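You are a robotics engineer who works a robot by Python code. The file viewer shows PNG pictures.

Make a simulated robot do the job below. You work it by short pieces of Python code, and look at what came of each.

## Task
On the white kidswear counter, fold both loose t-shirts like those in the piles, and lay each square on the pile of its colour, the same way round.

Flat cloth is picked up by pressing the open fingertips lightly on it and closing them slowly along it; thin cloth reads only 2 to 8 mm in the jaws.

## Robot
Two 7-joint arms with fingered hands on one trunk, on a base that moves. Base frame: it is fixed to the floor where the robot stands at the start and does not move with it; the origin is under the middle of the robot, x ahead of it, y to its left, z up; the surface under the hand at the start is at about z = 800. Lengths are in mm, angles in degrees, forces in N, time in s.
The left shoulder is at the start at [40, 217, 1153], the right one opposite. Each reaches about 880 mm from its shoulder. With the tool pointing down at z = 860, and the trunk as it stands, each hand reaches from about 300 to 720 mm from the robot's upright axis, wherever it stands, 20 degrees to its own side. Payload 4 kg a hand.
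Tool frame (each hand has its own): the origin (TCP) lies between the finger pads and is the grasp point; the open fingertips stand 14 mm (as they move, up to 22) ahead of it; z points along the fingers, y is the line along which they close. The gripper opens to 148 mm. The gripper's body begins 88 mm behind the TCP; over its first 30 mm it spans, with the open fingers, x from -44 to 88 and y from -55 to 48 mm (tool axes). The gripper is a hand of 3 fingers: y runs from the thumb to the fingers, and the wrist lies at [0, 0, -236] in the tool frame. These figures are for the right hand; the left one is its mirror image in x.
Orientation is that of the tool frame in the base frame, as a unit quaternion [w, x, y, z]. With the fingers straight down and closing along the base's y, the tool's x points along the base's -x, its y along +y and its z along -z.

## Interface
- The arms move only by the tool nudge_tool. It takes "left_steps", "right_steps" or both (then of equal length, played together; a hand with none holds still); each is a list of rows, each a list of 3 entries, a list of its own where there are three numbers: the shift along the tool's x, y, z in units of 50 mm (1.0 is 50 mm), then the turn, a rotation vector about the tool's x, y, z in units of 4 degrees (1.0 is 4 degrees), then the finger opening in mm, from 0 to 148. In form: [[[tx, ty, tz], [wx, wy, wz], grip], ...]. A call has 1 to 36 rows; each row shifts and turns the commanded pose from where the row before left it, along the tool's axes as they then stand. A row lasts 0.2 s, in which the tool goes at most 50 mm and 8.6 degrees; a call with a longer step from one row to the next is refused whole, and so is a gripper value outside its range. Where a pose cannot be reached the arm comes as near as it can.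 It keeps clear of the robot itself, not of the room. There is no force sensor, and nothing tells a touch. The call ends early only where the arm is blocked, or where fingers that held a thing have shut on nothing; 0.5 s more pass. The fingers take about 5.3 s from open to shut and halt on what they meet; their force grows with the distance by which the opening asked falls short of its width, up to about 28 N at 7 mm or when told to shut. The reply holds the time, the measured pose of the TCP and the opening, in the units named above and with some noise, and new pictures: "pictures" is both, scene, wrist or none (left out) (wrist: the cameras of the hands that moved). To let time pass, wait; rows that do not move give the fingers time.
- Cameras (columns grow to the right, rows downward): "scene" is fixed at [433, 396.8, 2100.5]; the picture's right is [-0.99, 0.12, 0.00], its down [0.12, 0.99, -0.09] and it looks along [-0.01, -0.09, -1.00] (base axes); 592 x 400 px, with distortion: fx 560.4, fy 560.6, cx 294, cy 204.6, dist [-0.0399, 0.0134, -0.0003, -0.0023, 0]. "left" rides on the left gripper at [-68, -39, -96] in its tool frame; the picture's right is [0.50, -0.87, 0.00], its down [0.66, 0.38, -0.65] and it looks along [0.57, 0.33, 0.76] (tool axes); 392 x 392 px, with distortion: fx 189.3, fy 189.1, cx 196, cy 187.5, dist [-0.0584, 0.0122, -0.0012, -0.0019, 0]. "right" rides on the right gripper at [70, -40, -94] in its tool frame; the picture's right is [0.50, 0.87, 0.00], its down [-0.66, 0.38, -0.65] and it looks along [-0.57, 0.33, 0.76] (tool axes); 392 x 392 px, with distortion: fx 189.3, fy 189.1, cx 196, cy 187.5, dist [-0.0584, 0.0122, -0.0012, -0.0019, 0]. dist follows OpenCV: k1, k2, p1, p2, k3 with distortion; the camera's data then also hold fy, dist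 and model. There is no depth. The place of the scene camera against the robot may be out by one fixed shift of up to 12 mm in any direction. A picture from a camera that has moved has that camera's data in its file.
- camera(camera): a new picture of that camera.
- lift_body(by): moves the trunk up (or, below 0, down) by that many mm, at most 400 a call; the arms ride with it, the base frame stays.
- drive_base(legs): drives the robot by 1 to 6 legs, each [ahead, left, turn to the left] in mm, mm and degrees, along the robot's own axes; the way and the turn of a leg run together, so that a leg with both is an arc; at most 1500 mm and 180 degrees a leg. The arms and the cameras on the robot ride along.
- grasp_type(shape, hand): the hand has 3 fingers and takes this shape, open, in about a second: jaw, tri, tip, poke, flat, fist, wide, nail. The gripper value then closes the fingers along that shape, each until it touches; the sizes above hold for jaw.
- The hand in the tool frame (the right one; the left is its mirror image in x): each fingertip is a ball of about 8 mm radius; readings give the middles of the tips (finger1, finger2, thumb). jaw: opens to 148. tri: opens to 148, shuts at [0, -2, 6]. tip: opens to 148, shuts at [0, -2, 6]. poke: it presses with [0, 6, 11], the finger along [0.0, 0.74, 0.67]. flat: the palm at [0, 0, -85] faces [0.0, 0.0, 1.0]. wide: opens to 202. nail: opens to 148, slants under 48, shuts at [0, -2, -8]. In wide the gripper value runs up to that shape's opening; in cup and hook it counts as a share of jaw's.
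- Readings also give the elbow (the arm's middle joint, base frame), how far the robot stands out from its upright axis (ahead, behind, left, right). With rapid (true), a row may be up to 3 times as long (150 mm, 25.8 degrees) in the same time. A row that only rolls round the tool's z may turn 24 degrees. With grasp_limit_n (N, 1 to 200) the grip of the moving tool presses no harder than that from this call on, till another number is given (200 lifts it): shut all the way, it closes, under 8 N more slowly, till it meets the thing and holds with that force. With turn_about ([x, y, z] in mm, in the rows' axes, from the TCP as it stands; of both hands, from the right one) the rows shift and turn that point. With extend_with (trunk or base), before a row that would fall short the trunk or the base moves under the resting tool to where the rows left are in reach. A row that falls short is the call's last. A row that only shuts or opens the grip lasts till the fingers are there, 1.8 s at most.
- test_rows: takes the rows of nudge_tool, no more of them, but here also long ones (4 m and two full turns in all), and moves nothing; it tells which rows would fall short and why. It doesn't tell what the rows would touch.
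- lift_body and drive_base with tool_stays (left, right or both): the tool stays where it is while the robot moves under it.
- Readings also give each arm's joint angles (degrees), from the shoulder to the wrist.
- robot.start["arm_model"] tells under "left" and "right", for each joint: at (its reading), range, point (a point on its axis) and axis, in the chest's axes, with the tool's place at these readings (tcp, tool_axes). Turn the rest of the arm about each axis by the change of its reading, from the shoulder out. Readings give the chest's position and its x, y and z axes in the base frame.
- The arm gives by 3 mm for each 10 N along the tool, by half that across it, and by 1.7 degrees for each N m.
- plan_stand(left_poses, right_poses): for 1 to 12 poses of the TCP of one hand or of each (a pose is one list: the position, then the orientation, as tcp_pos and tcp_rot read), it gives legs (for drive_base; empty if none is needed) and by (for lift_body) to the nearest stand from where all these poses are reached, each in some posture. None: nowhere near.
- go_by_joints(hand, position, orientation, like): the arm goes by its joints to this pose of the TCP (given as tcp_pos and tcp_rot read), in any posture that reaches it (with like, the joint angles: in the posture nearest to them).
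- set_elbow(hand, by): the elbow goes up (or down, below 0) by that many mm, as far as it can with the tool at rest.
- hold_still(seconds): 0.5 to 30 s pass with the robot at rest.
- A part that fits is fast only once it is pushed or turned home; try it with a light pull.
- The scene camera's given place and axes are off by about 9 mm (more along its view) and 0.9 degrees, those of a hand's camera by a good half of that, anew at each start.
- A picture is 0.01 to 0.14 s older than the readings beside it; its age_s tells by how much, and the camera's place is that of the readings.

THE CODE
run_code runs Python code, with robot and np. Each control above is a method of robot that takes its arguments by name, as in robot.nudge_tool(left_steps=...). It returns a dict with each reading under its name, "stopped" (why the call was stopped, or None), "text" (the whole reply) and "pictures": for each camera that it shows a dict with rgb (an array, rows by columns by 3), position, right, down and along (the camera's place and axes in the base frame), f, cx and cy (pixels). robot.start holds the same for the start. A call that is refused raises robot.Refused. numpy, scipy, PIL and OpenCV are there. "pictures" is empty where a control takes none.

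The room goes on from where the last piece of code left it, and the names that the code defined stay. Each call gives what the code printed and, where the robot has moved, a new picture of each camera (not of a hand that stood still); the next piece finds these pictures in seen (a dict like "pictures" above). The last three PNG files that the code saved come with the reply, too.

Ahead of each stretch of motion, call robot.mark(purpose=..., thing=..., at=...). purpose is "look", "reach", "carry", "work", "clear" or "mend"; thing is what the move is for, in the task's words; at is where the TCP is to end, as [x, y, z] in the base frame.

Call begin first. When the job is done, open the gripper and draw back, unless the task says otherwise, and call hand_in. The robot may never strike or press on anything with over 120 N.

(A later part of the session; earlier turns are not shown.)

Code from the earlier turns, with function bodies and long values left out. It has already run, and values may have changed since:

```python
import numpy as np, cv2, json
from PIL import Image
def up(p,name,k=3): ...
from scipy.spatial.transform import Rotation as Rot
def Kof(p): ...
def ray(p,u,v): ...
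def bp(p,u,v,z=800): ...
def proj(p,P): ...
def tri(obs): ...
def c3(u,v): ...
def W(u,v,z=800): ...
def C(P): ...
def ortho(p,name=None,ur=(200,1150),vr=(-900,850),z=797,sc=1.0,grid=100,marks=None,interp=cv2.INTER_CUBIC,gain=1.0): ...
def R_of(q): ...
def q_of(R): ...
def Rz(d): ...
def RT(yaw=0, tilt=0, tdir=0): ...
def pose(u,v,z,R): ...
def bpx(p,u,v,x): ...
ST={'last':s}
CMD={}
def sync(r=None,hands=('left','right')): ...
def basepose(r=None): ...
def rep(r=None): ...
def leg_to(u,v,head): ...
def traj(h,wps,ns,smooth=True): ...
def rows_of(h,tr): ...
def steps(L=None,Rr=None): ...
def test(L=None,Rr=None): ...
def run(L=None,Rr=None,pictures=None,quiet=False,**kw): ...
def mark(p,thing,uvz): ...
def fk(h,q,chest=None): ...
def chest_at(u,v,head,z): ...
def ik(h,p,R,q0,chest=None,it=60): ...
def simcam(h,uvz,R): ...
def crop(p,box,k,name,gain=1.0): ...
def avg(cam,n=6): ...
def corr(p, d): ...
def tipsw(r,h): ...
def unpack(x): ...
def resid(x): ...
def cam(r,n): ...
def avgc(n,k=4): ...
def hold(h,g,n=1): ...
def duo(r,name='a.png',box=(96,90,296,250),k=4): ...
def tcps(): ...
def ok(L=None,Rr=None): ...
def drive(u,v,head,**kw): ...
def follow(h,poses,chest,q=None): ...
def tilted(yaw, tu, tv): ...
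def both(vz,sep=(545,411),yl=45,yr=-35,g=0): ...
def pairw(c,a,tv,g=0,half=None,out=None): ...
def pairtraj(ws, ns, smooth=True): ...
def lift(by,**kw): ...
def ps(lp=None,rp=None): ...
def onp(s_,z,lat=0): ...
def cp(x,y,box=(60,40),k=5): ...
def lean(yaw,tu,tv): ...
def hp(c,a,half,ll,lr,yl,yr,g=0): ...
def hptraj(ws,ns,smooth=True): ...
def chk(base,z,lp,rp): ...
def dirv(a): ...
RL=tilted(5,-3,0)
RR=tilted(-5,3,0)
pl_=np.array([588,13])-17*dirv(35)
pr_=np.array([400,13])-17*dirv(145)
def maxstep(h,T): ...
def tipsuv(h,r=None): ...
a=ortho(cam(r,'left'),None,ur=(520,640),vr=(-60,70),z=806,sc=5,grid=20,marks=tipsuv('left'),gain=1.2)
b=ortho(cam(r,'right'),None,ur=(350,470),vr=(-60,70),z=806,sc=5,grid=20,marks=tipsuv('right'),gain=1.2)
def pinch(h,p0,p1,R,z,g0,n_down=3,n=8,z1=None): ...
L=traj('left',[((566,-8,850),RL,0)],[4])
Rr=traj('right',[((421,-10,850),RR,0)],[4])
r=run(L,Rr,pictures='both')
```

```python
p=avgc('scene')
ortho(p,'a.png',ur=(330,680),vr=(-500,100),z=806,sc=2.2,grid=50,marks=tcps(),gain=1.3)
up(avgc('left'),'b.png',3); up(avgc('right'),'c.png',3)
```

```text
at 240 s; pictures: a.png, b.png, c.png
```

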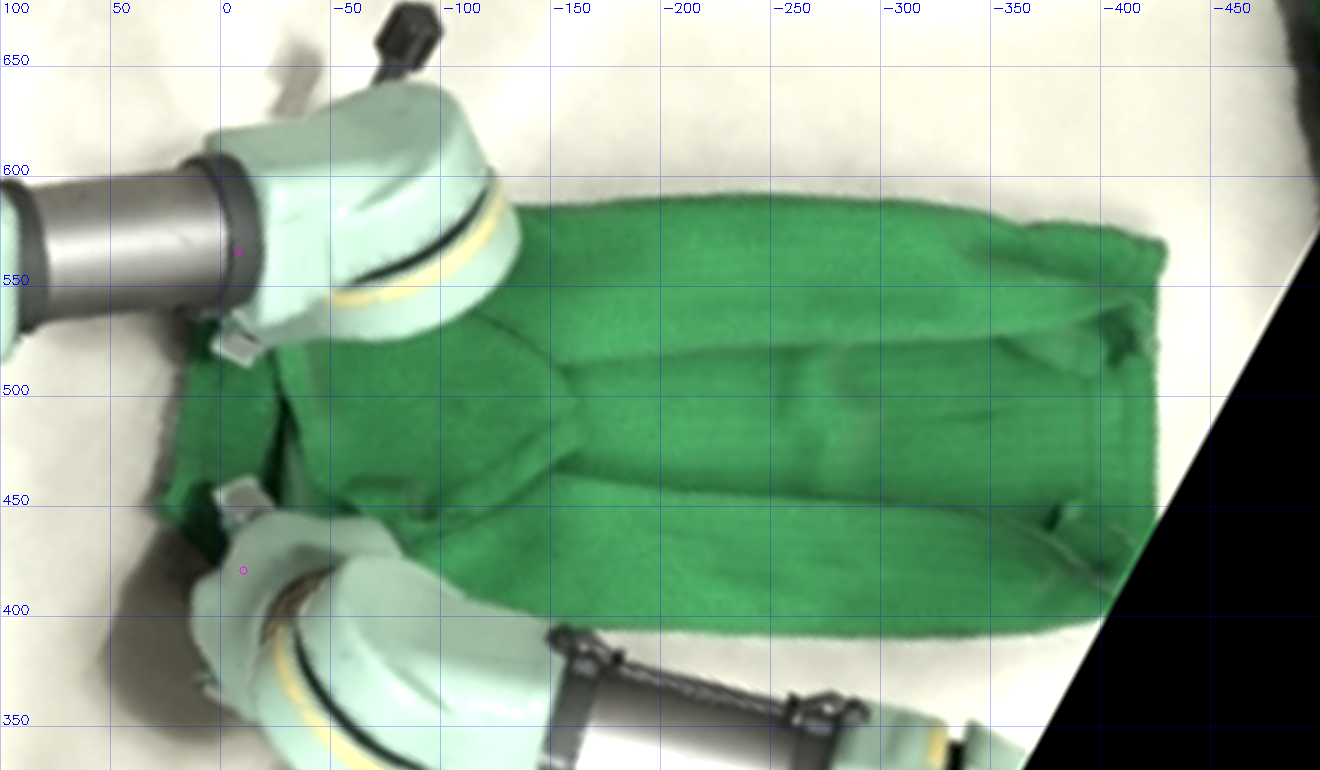

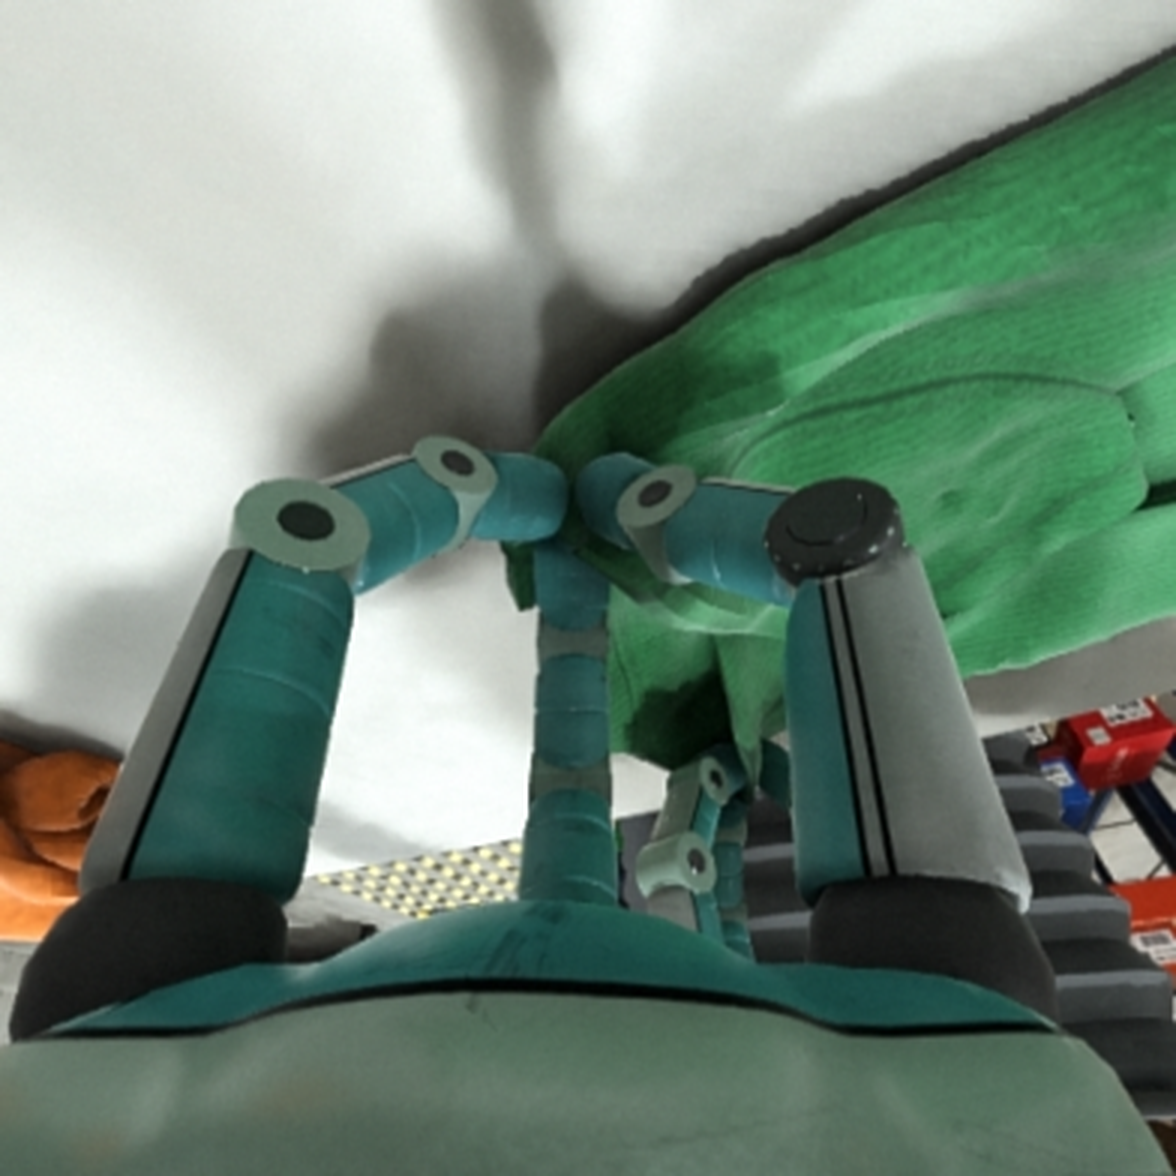

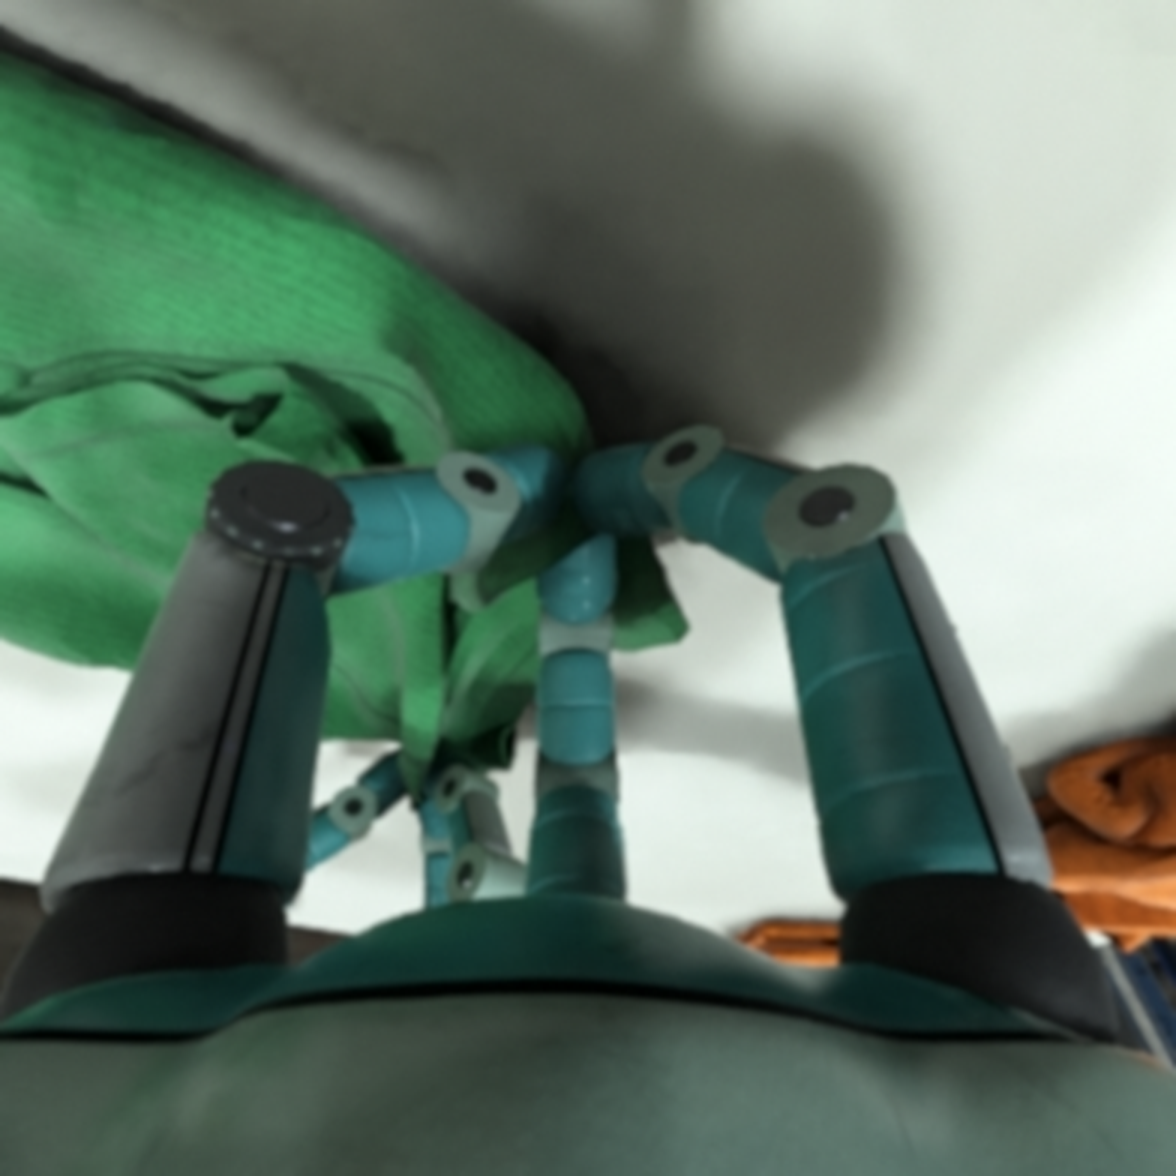

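```python
mark('work','green t-shirt',(565,-420,835))
L=traj('left',[((566,-90,925),RL,0),((566,-200,1005),tilted(5,-3,3),0)],[5,6]); Rr=traj('right',[((421,-90,925),RR,0),((421,-200,1005),tilted(-5,3,3),0)],[5,6])
print(ok(L,Rr),maxstep('left',L))
r=run(L,Rr)
keep={h:list(CMD[h]) for h in CMD}
r=drive(26,-190,-30,tool_stays='both')
p=avgc('scene')
ortho(p,'a.png',ur=(330,680),vr=(-500,100),z=806,sc=2.2,grid=50,marks=tcps(),gain=1.3)
```

```text
OK (np.float64(23.0), np.float64(0.5))
t 243.5 stopped None base [ 22.3  10.3 -25.8] chest z 1081.4
  left uvz [ 565.8 -201.5 1004.1] err [-0.2 -1.5 -0.9] ang 0.1 open 18.6 tipz [995.4 994.8 992.3] q [115, 4, -112, 54, -94, 114, -52] elb [ 458.   44. 1229.]
  right uvz [ 419.9 -202.1 1003.9] err [-1.1 -2.1 -1.1] ang 0.2 open 19.8 tipz [995.4 996.2 993.1] q [122, 18, -104, 100, -89, 94, 118] elb [ 207. -410. 1264.]
t 248.2 stopped None base [  30.5 -181.2  -30.6] chest z 1081.4
  left uvz [ 568.5 -197.8 1004.1] err [0. 0. 0.] ang 0.0 open 18.6 tipz [995.4 994.8 992.2] q [126, 42, -115, 98, -98, 111, -42] elb [ 498.   57. 1241.]
  right uvz [ 422.7 -197.4 1004. ] err [0. 0. 0.] ang 0.0 open 19.8 tipz [995.5 996.4 993.2] q [122, -12, -94, 88, -87, 92, 134] elb [ 265. -450. 1269.]
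at 248 s; pictures: scene, right, left, a.png
```

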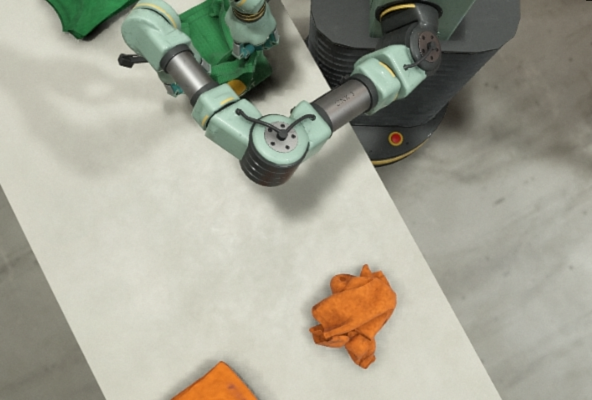

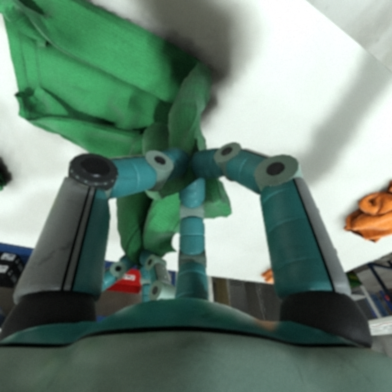

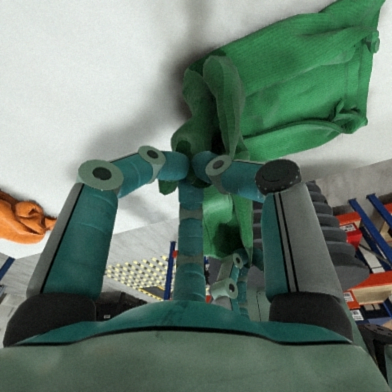

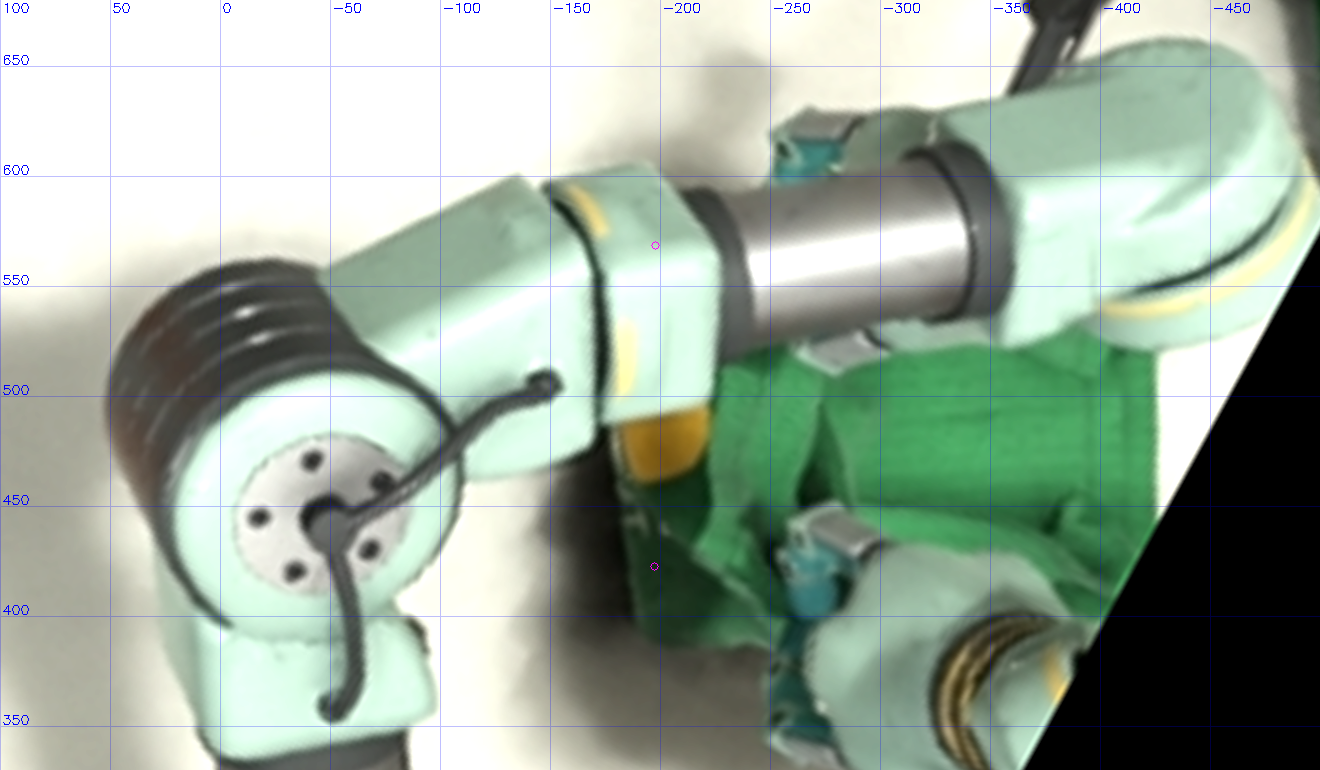

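```python
pl=avgc('left'); pr=avgc('right')
crop(pl,(130,0,392,290),4,'a.png',1.3); crop(pr,(0,0,262,290),4,'b.png',1.3)
a=ortho(pl,None,ur=(350,640),vr=(-470,-140),z=806,sc=2.2,grid=50,gain=1.2)
b=ortho(pr,None,ur=(350,640),vr=(-470,-140),z=806,sc=2.2,grid=50,gain=1.2)
Image.fromarray(np.hstack([a,b])).save('c.png')
```

```text
at 248 s; pictures: a.png, b.png, c.png
```

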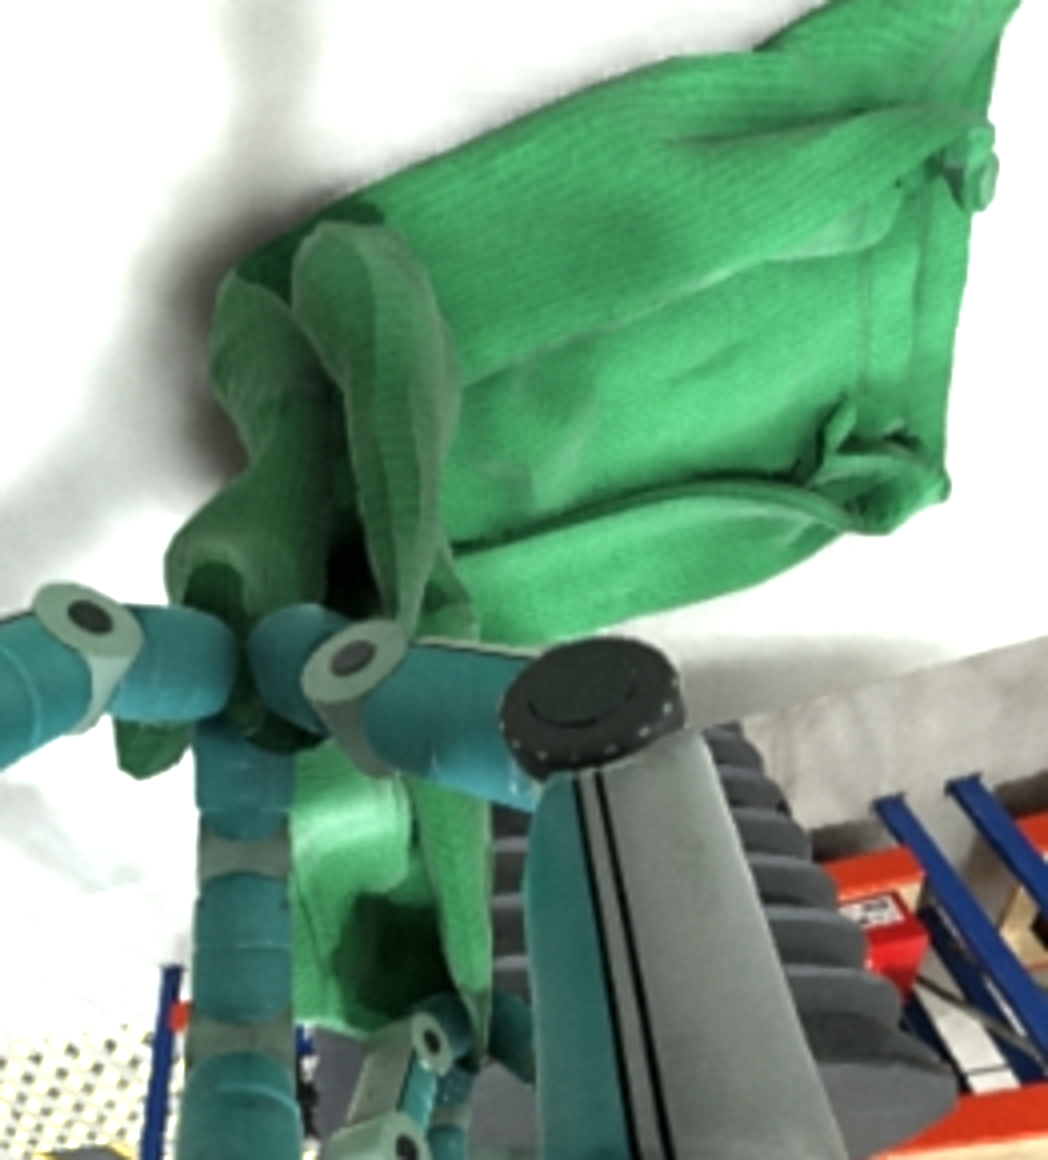

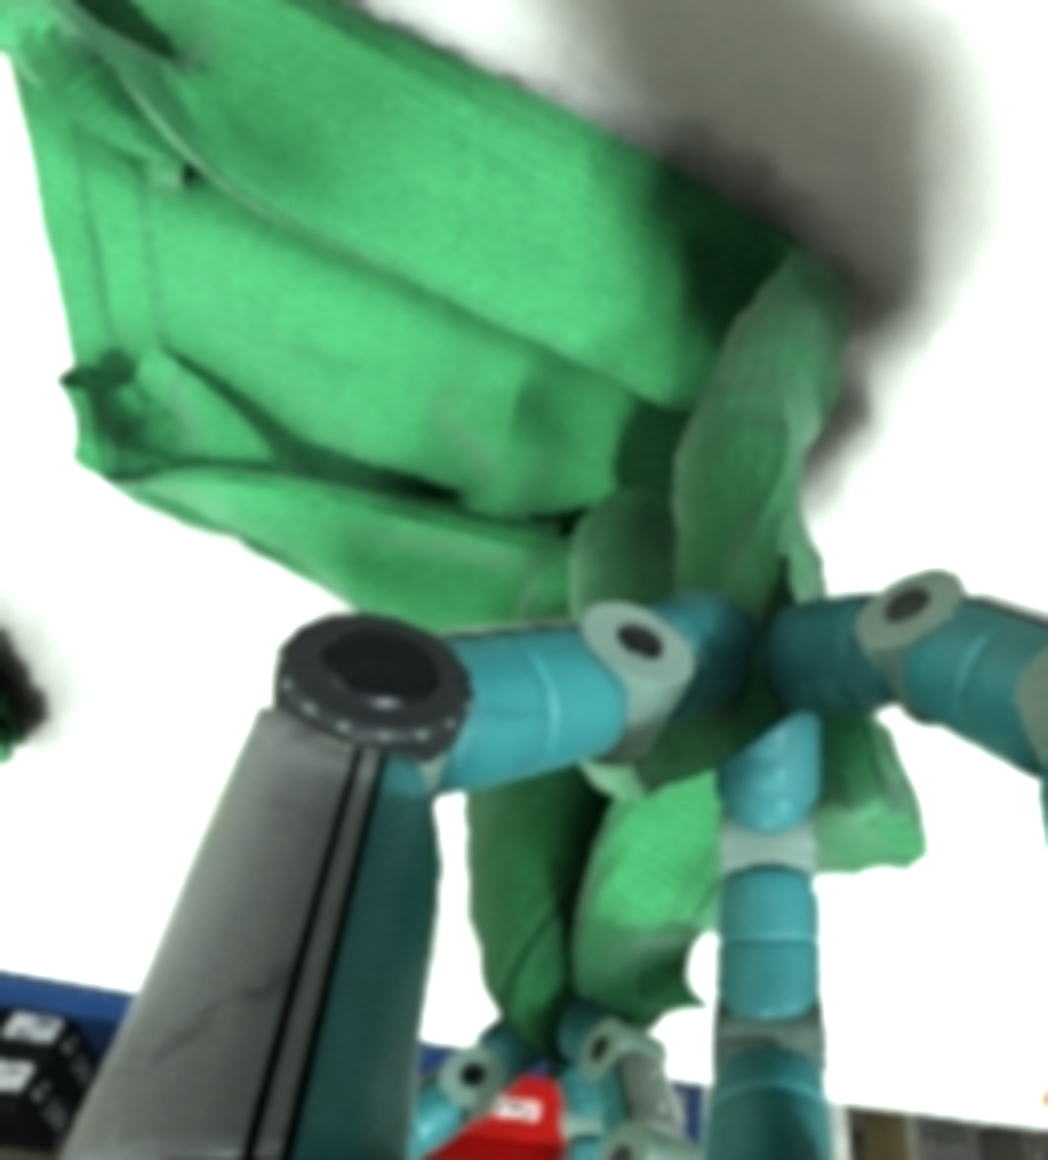

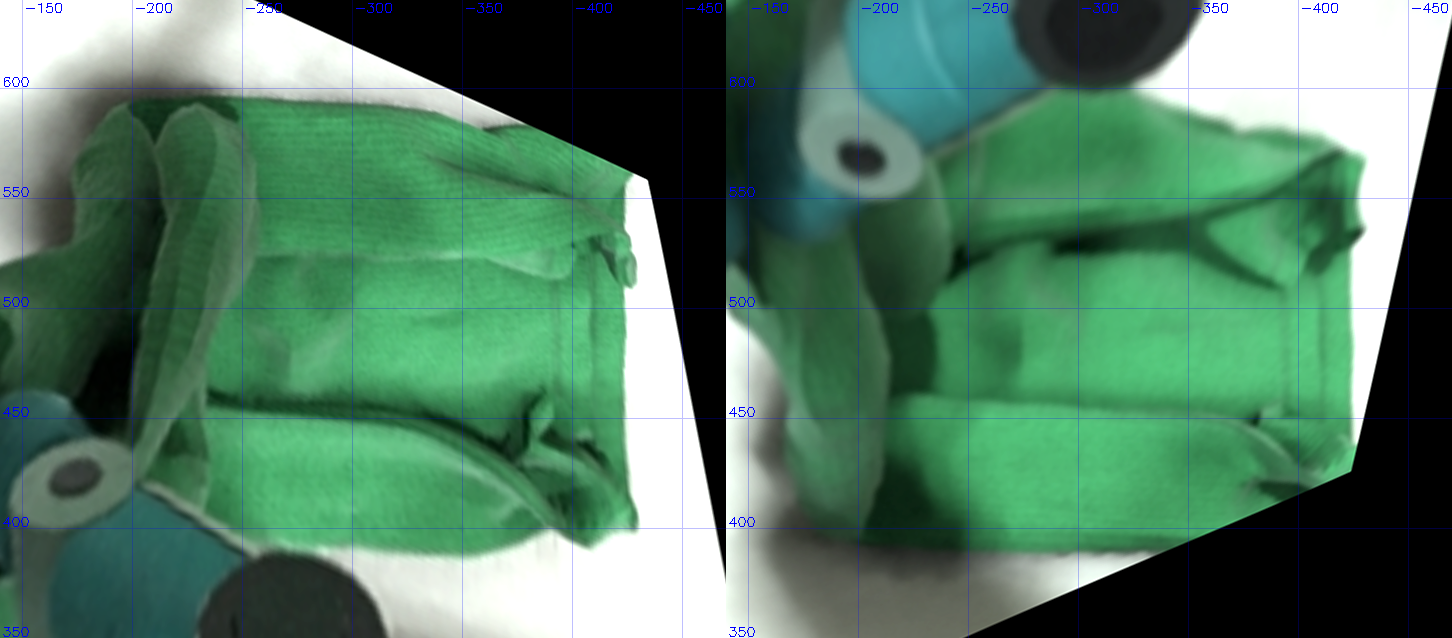

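```python
L=traj('left',[((564,-285,925),tilted(5,-3,17),0),((563,-358,852),tilted(5,-3,30),0)],[5,6]); Rr=traj('right',[((419,-285,925),tilted(-5,3,17),0),((418,-358,852),tilted(-5,3,30),0)],[5,6])
print(ok(L,Rr),maxstep('left',L))
if ok(L,Rr)=='OK':
    r=run(L,Rr,pictures='both')
    p=avgc('scene')
    ortho(p,'a.png',ur=(330,680),vr=(-500,-100),z=812,sc=2.5,grid=50,marks=tcps(),gain=1.3)
    duo(r,'b.png',box=(0,0,392,300),k=2)
```

```text
OK (np.float64(26.0), np.float64(2.8))
t 251.4 stopped None base [  30.5 -181.1  -30.6] chest z 1081.4
  left uvz [ 562.6 -359.7  852.2] err [-0.4 -1.7  0.2] ang 0.4 open 18.6 tipz [845.7 844.4 837.6] q [102, -2, -130, 51, -101, 122, -54] elb [ 467. -229. 1142.]
  right uvz [ 417.4 -359.2  852.3] err [-0.6 -1.2  0.3] ang 0.3 open 19.8 tipz [845.4 845.5 837. ] q [93, 23, -98, 103, -89, 69, 119] elb [ 199. -662. 1095.]
at 252 s; pictures: scene, right, left, a.png, b.png
```

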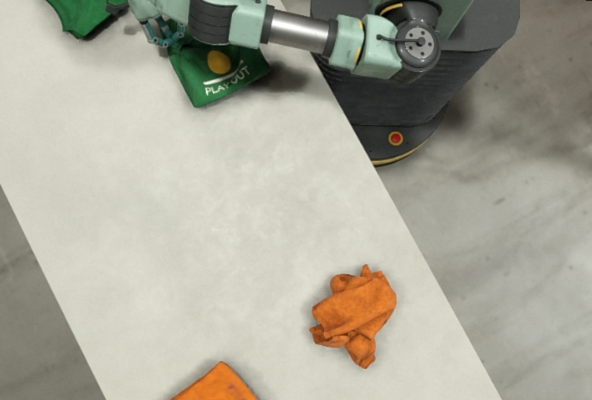

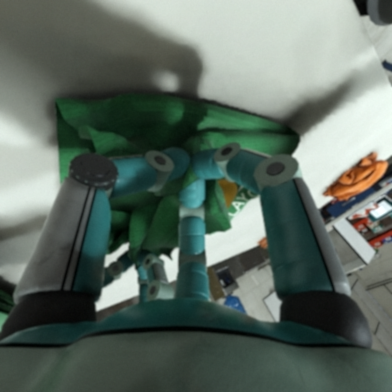

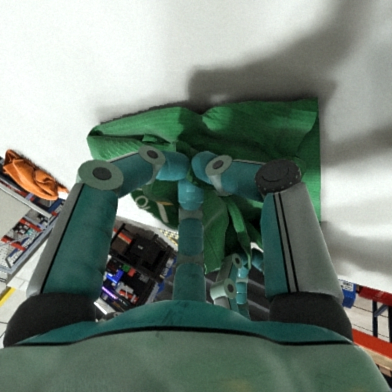

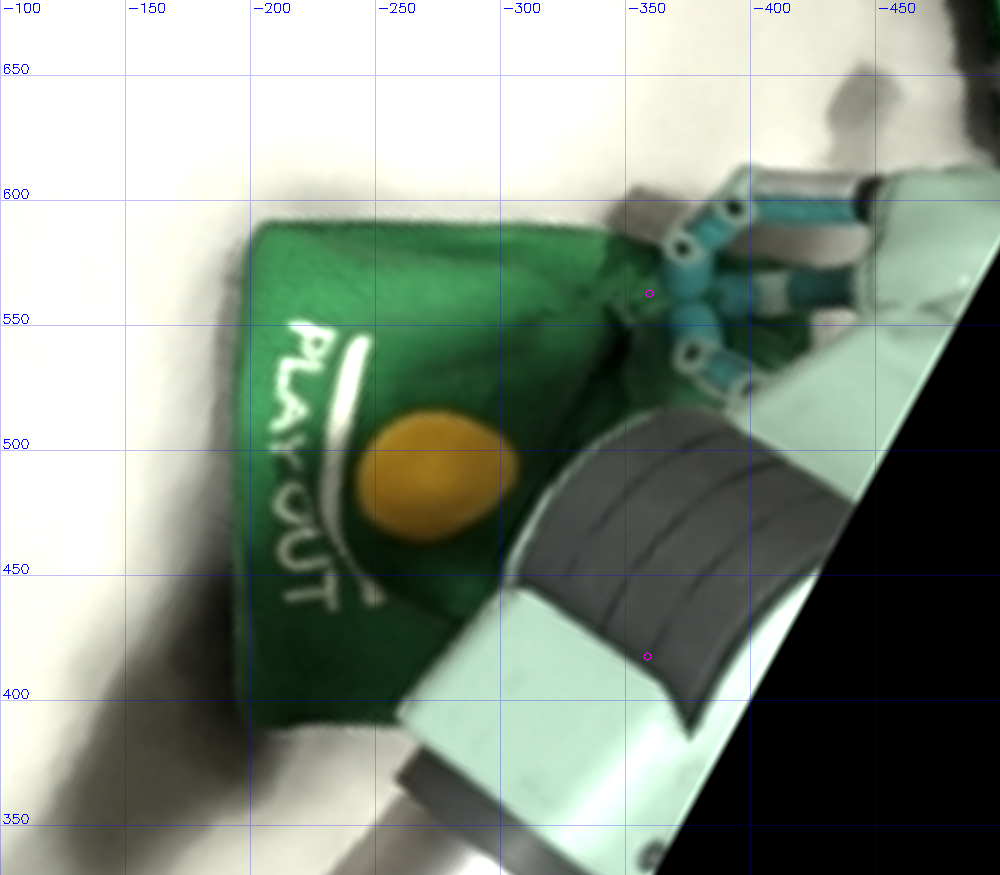

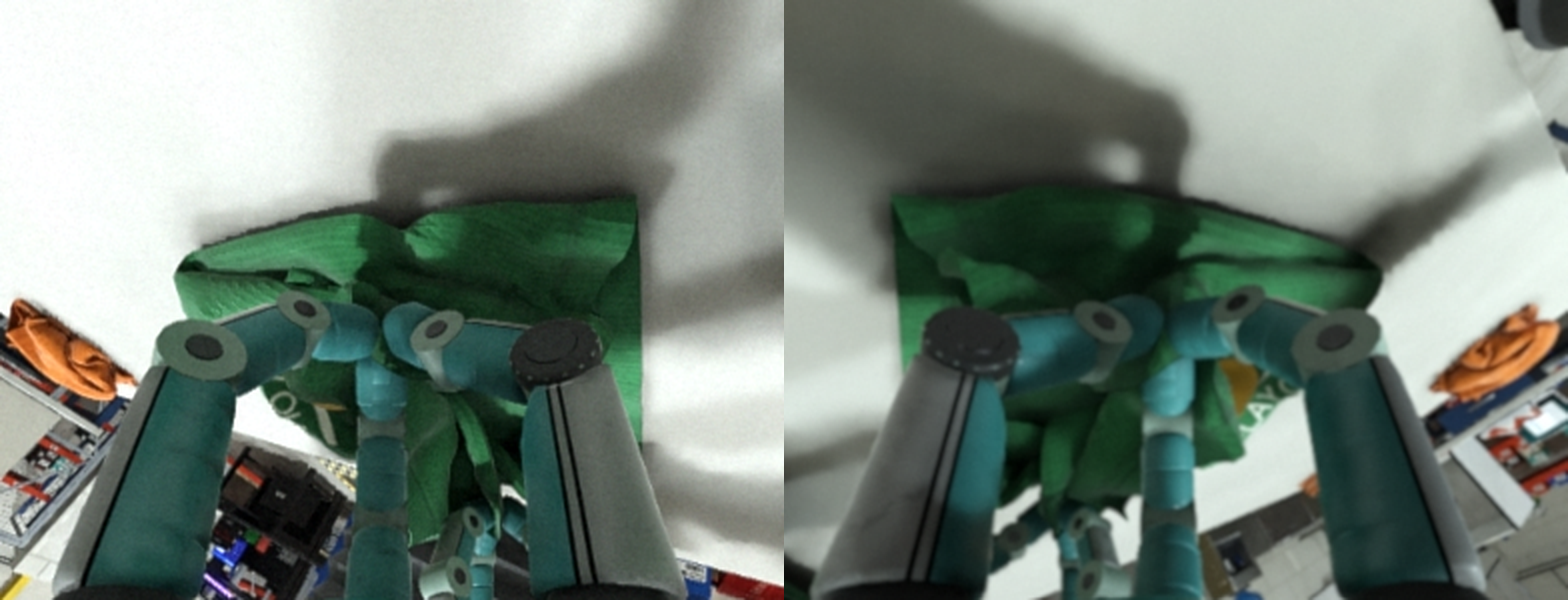

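```python
L=traj('left',[((564,-393,836),tilted(5,-3,30),0)],[4]); Rr=traj('right',[((417,-393,836),tilted(-5,3,30),0)],[4])
print(ok(L,Rr),maxstep('left',L))
if ok(L,Rr)=='OK':
    r=run(L,Rr,pictures='both')
    p=avgc('scene')
    ortho(p,'a.png',ur=(330,680),vr=(-500,-100),z=820,sc=2.5,grid=50,marks=tcps(),gain=1.3)
    duo(r,'b.png',box=(0,50,392,300),k=2)
    a=ortho(avgc('left'),None,ur=(350,640),vr=(-470,-140),z=804,sc=2.2,grid=50,gain=1.2)
    b=ortho(avgc('right'),None,ur=(350,640),vr=(-470,-140),z=804,sc=2.2,grid=50,gain=1.2)
    Image.fromarray(np.hstack([a,b])).save('c.png')
```

```text
OK (np.float64(9.6), np.float64(0.0))
t 254.2 stopped None base [  30.5 -181.2  -30.6] chest z 1081.1
  left uvz [ 563.9 -394.6  836.6] err [-0.1 -1.6  0.6] ang 0.4 open 18.5 tipz [830.1 828.7 822. ] q [95, -10, -128, 32, -110, 131, -66] elb [ 438. -270. 1097.]
  right uvz [ 416.5 -393.5  836.6] err [-0.5 -0.5  0.6] ang 0.3 open 19.8 tipz [829.7 829.8 821.2] q [91, 26, -99, 101, -88, 70, 112] elb [ 181. -678. 1084.]
at 255 s; pictures: scene, right, left, a.png, b.png, c.png
```

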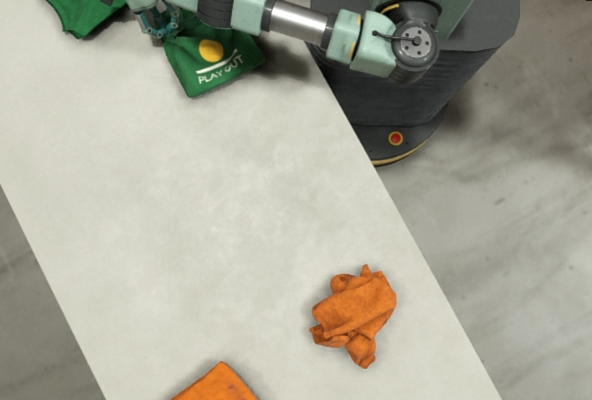

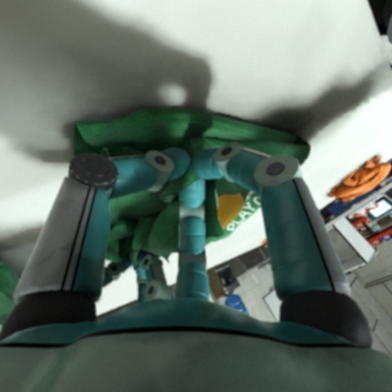

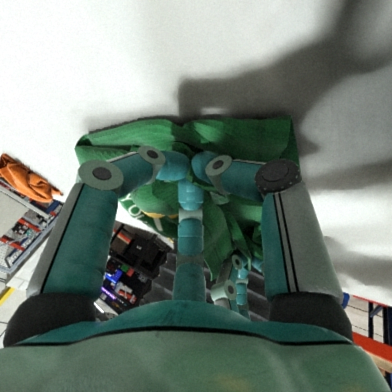

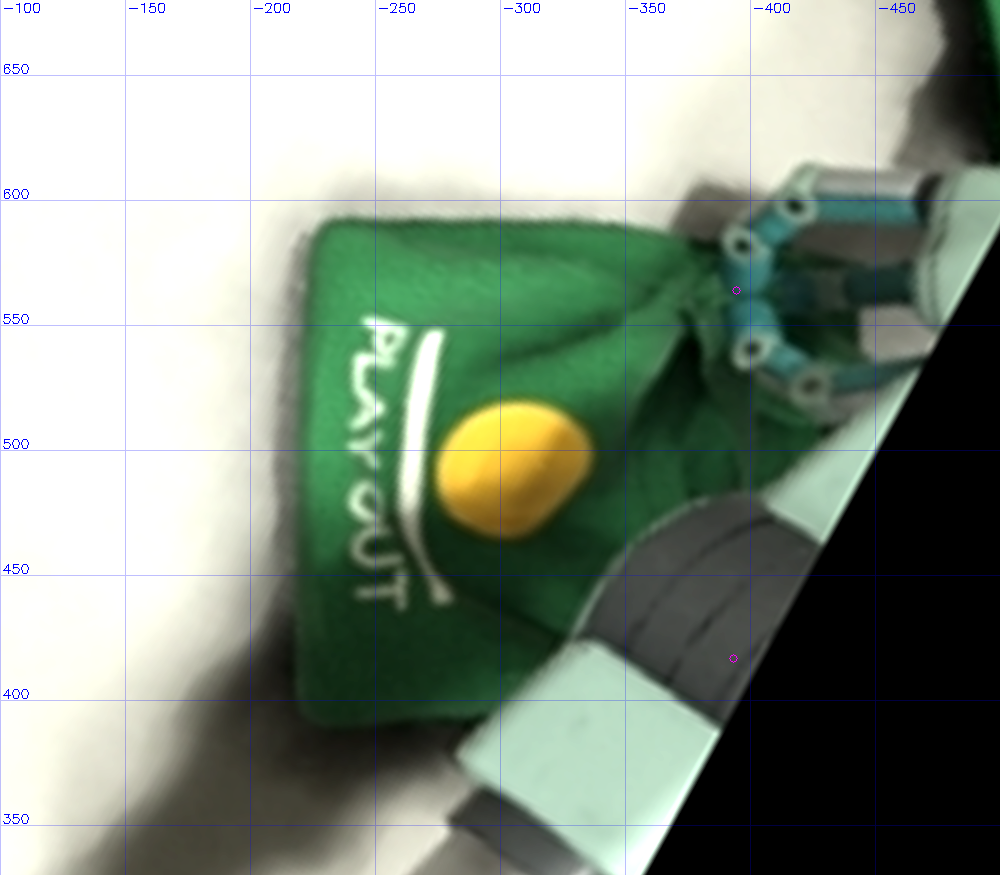

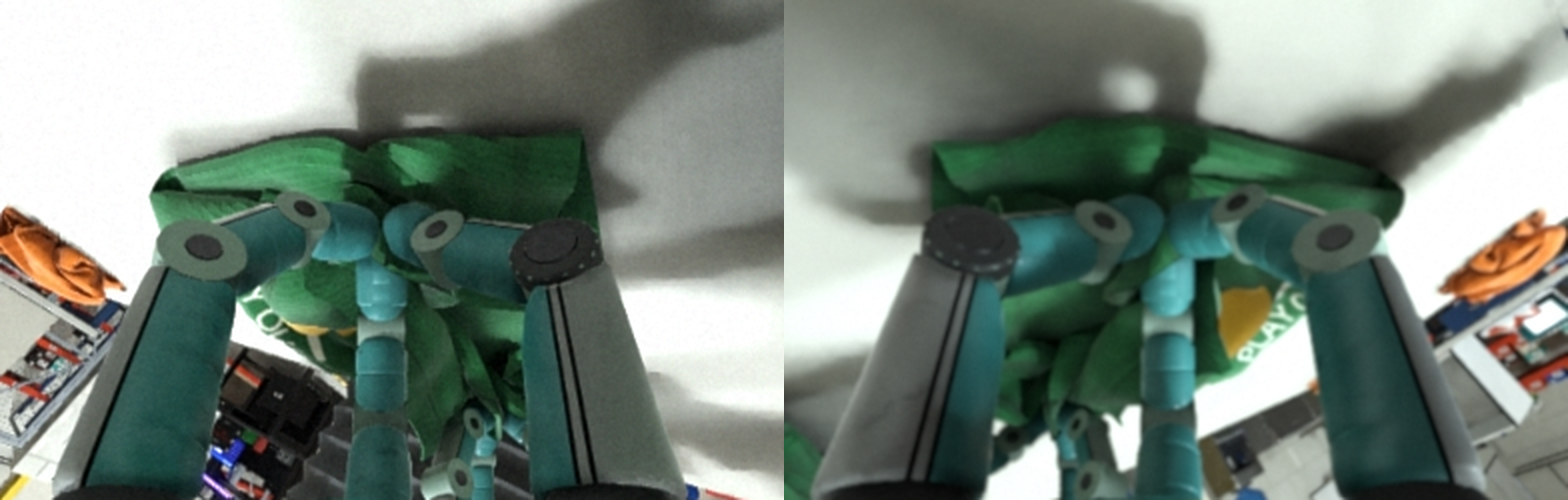

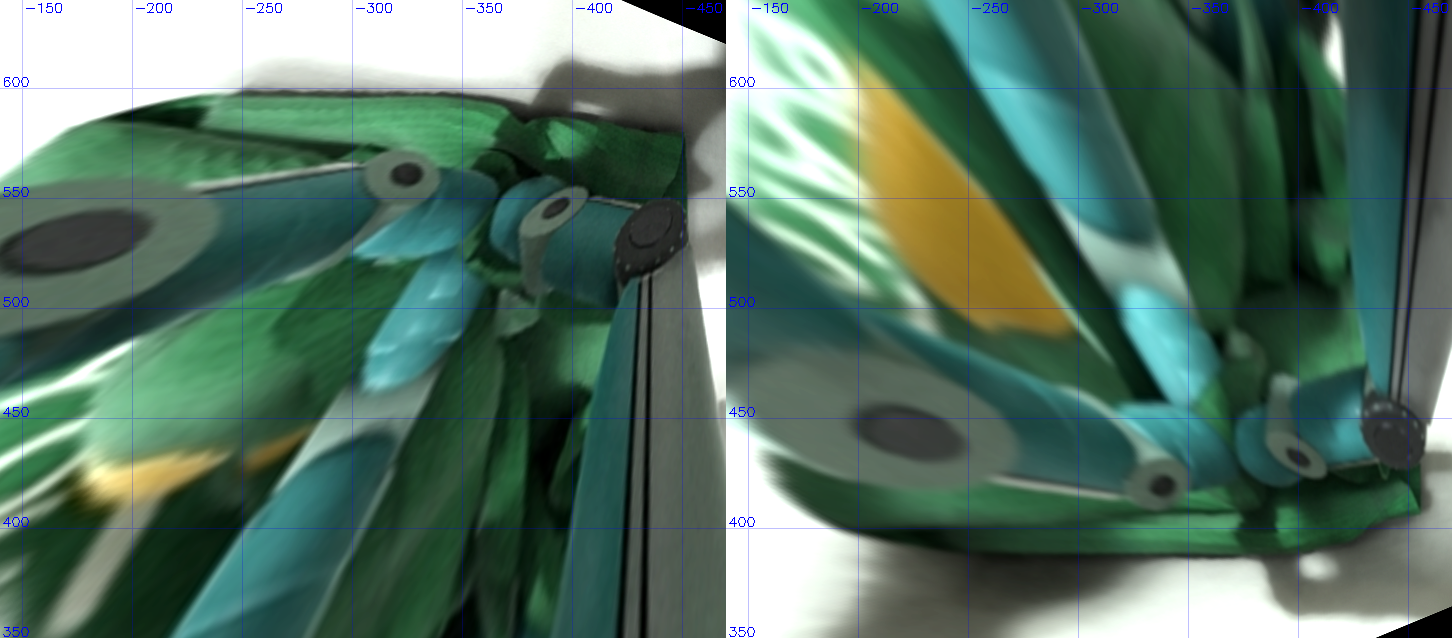

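```python
mark('work','green t-shirt',(564,-428,842))
def two(wl,ns,ul=564,ur=417,yl=5,yr=-5):
    return (traj('left',[((ul,v,z),tilted(yl,-3,t),0) for v,z,t in wl],ns),traj('right',[((ur,v,z),tilted(yr,3,t),0) for v,z,t in wl],ns))
L,Rr=two([(-335,903,22),(-280,986,15),(-346,928,16),(-420,853,17)],[4,5,5,6])
print(ok(L,Rr),maxstep('left',L))
if ok(L,Rr)=='OK':
    r=run(L,Rr,pictures='both')
    p=avgc('scene')
    ortho(p,'a.png',ur=(330,680),vr=(-500,-100),z=820,sc=2.5,grid=50,marks=tcps(),gain=1.3)
    duo(r,'b.png',box=(0,50,392,300),k=2)
    a=ortho(avgc('left'),None,ur=(350,640),vr=(-500,-170),z=804,sc=2.2,grid=50,gain=1.2)
    b=ortho(avgc('right'),None,ur=(350,640),vr=(-500,-170),z=804,sc=2.2,grid=50,gain=1.2)
    Image.fromarray(np.hstack([a,b])).save('c.png')
```

```text
OK (np.float64(26.4), np.float64(2.0))
t 259.7 stopped None base [  30.5 -181.2  -30.6] chest z 1081.1
  left uvz [ 563.8 -420.2  852.5] err [-0.2 -0.2 -0.5] ang 0.2 open 18.5 tipz [845.  843.9 838.5] q [99, -2, -115, 47, -107, 117, -50] elb [ 470. -229. 1126.]
  right uvz [ 416.8 -421.2  852.6] err [-0.2 -1.2 -0.4] ang 0.0 open 19.8 tipz [845.  845.4 839.3] q [100, 24, -104, 102, -94, 76, 117] elb [ 191. -664. 1133.]
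at 260 s; pictures: scene, right, left, a.png, b.png, c.png
```

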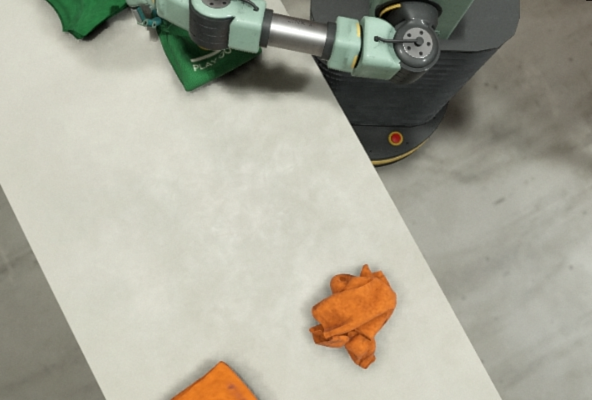

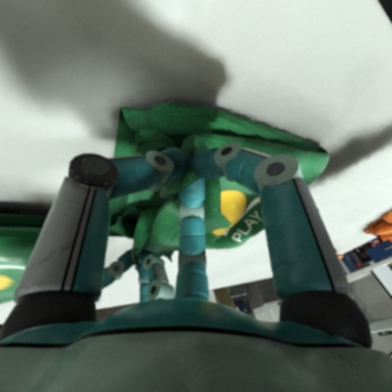

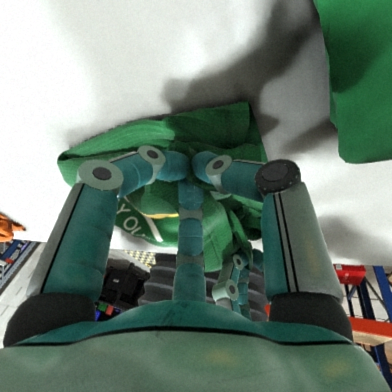

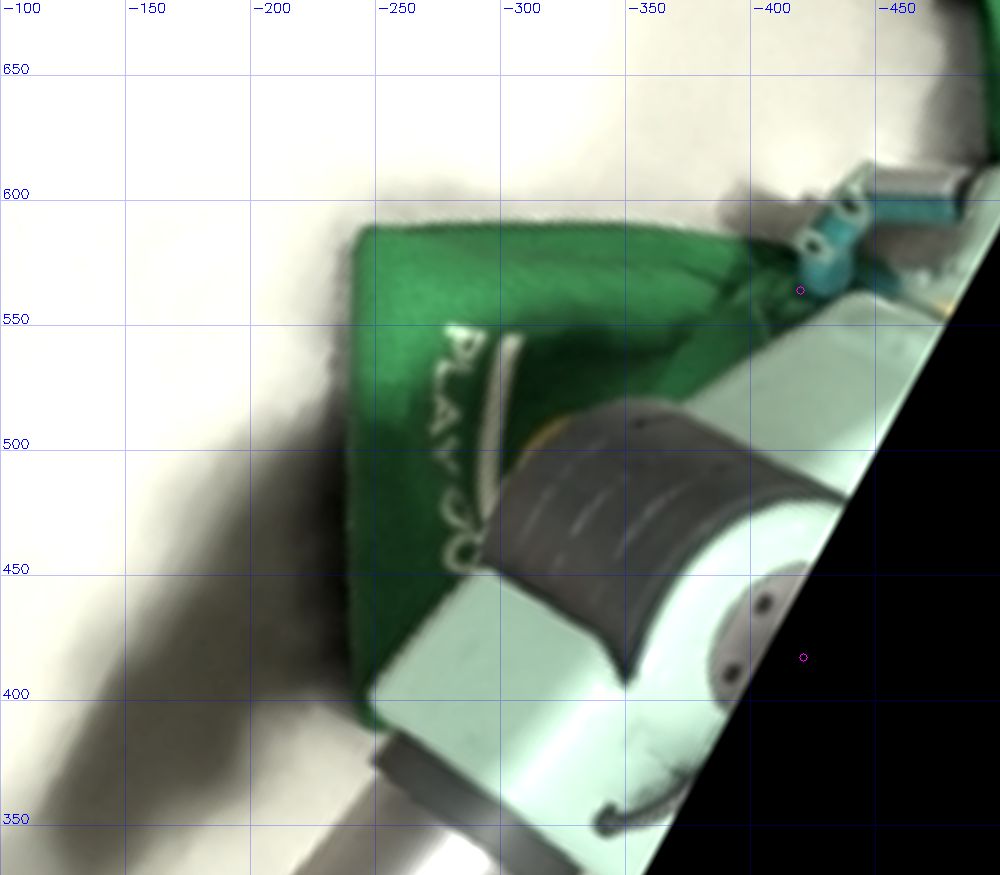

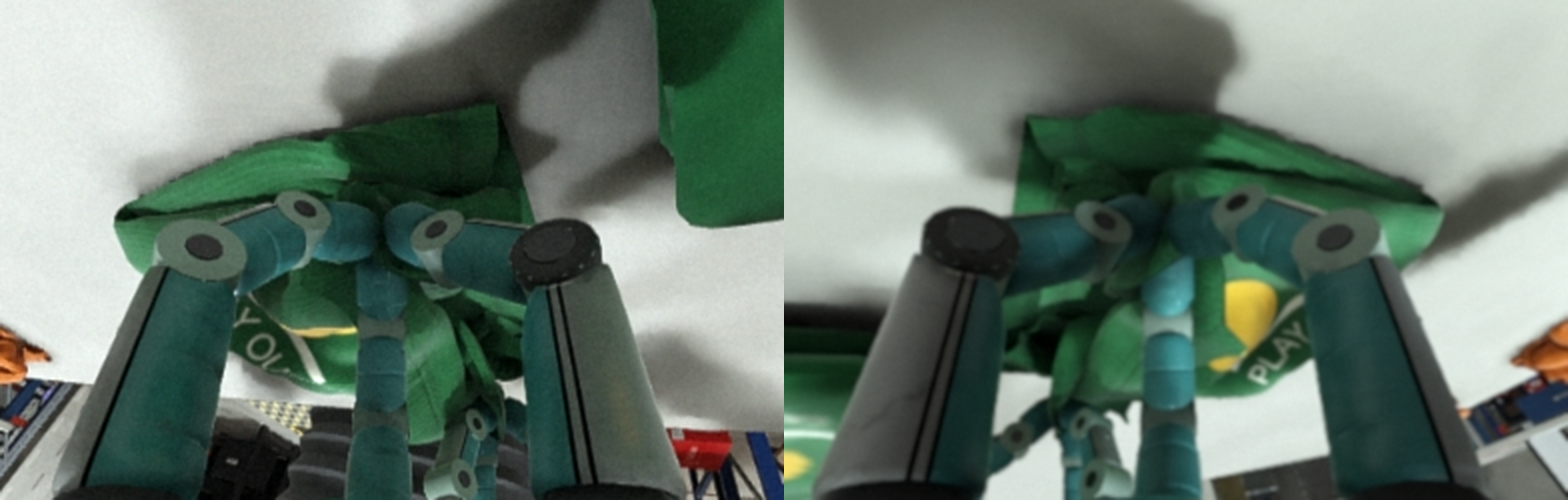

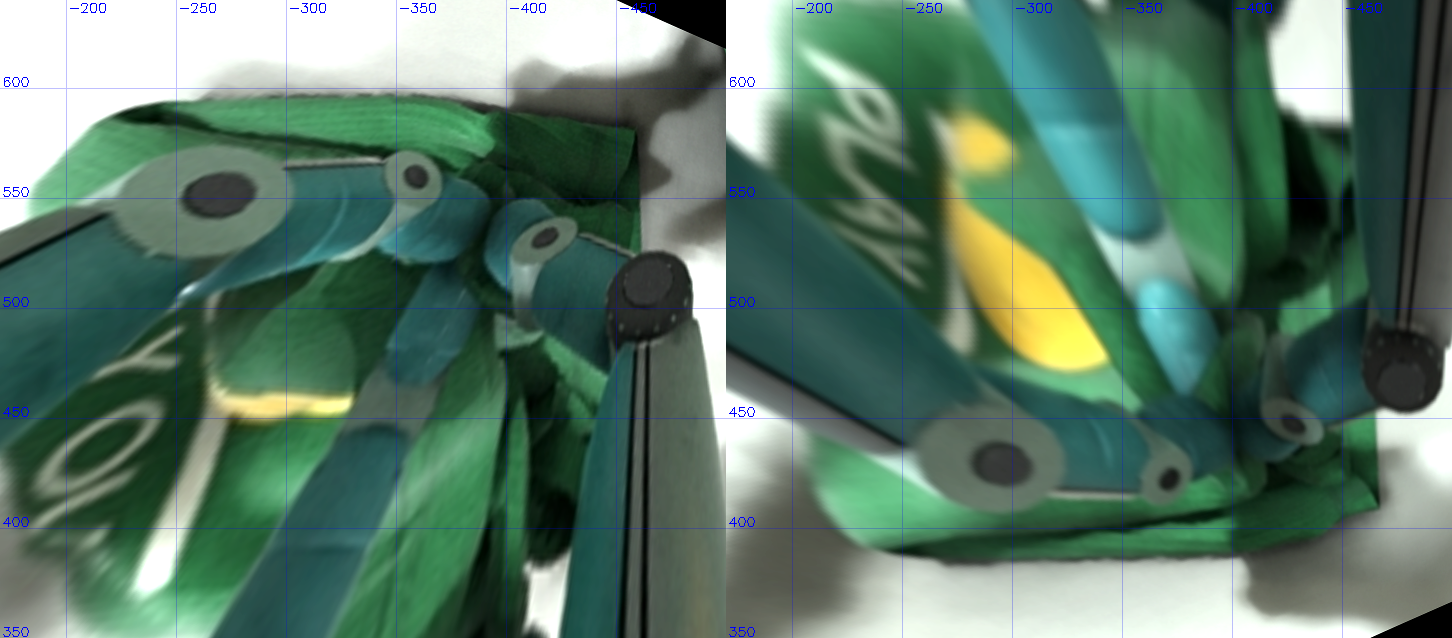

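```python
mark('clear','green t-shirt',(562,-445,900))
def seq(h,u0,yaw,s):
    T=traj(h,[((u0,-424,838),tilted(yaw,-3*s,15),0)],[2])
    for i,g in enumerate([22,27,32,37,42]):
        T.append((W(u0,-424-1.5*i,838),tilted(yaw,-3*s,15-1.5*i),float(g)))
    old=CMD[h]; CMD[h]=list(T[-1])
    T+=traj(h,[((u0,-452,841),tilted(yaw,-3*s,2),42),((u0+3*s,-456,865),tilted(yaw,-3*s,0),50),((u0+3*s,-445,900),tilted(yaw,-3*s,0),56)],[4,2,2])
    CMD[h]=old
    return T
L=seq('left',564,5,1); Rr=seq('right',417,-5,-1)
print(ok(L,Rr),maxstep('left',L))
if ok(L,Rr)=='OK':
    r=run(L,Rr,pictures='both')
    duo(r,'b.png',box=(0,0,392,300),k=2)
    a=ortho(avgc('left'),None,ur=(350,640),vr=(-530,-200),z=815,sc=2.2,grid=50,gain=1.2)
    b=ortho(avgc('right'),None,ur=(350,640),vr=(-530,-200),z=815,sc=2.2,grid=50,gain=1.2)
    Image.fromarray(np.hstack([a,b])).save('c.png')
```

```text
OK (np.float64(20.5), np.float64(1.7))
t 264.1 stopped None base [  30.5 -181.1  -30.6] chest z 1081.0
  left uvz [ 567.3 -446.9  900.1] err [ 0.3 -1.9  0.1] ang 0.6 open 55.1 tipz [884.9 887.8 885.6] q [102, 8, -104, 59, -104, 105, -39] elb [ 496. -178. 1150.]
  right uvz [ 414.1 -445.7  900.3] err [ 0.1 -0.7  0.3] ang 0.2 open 55.8 tipz [884.4 887.7 886. ] q [112, 18, -110, 104, -99, 85, 121] elb [ 201. -629. 1209.]
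at 264 s; pictures: scene, right, left, b.png, c.png
```

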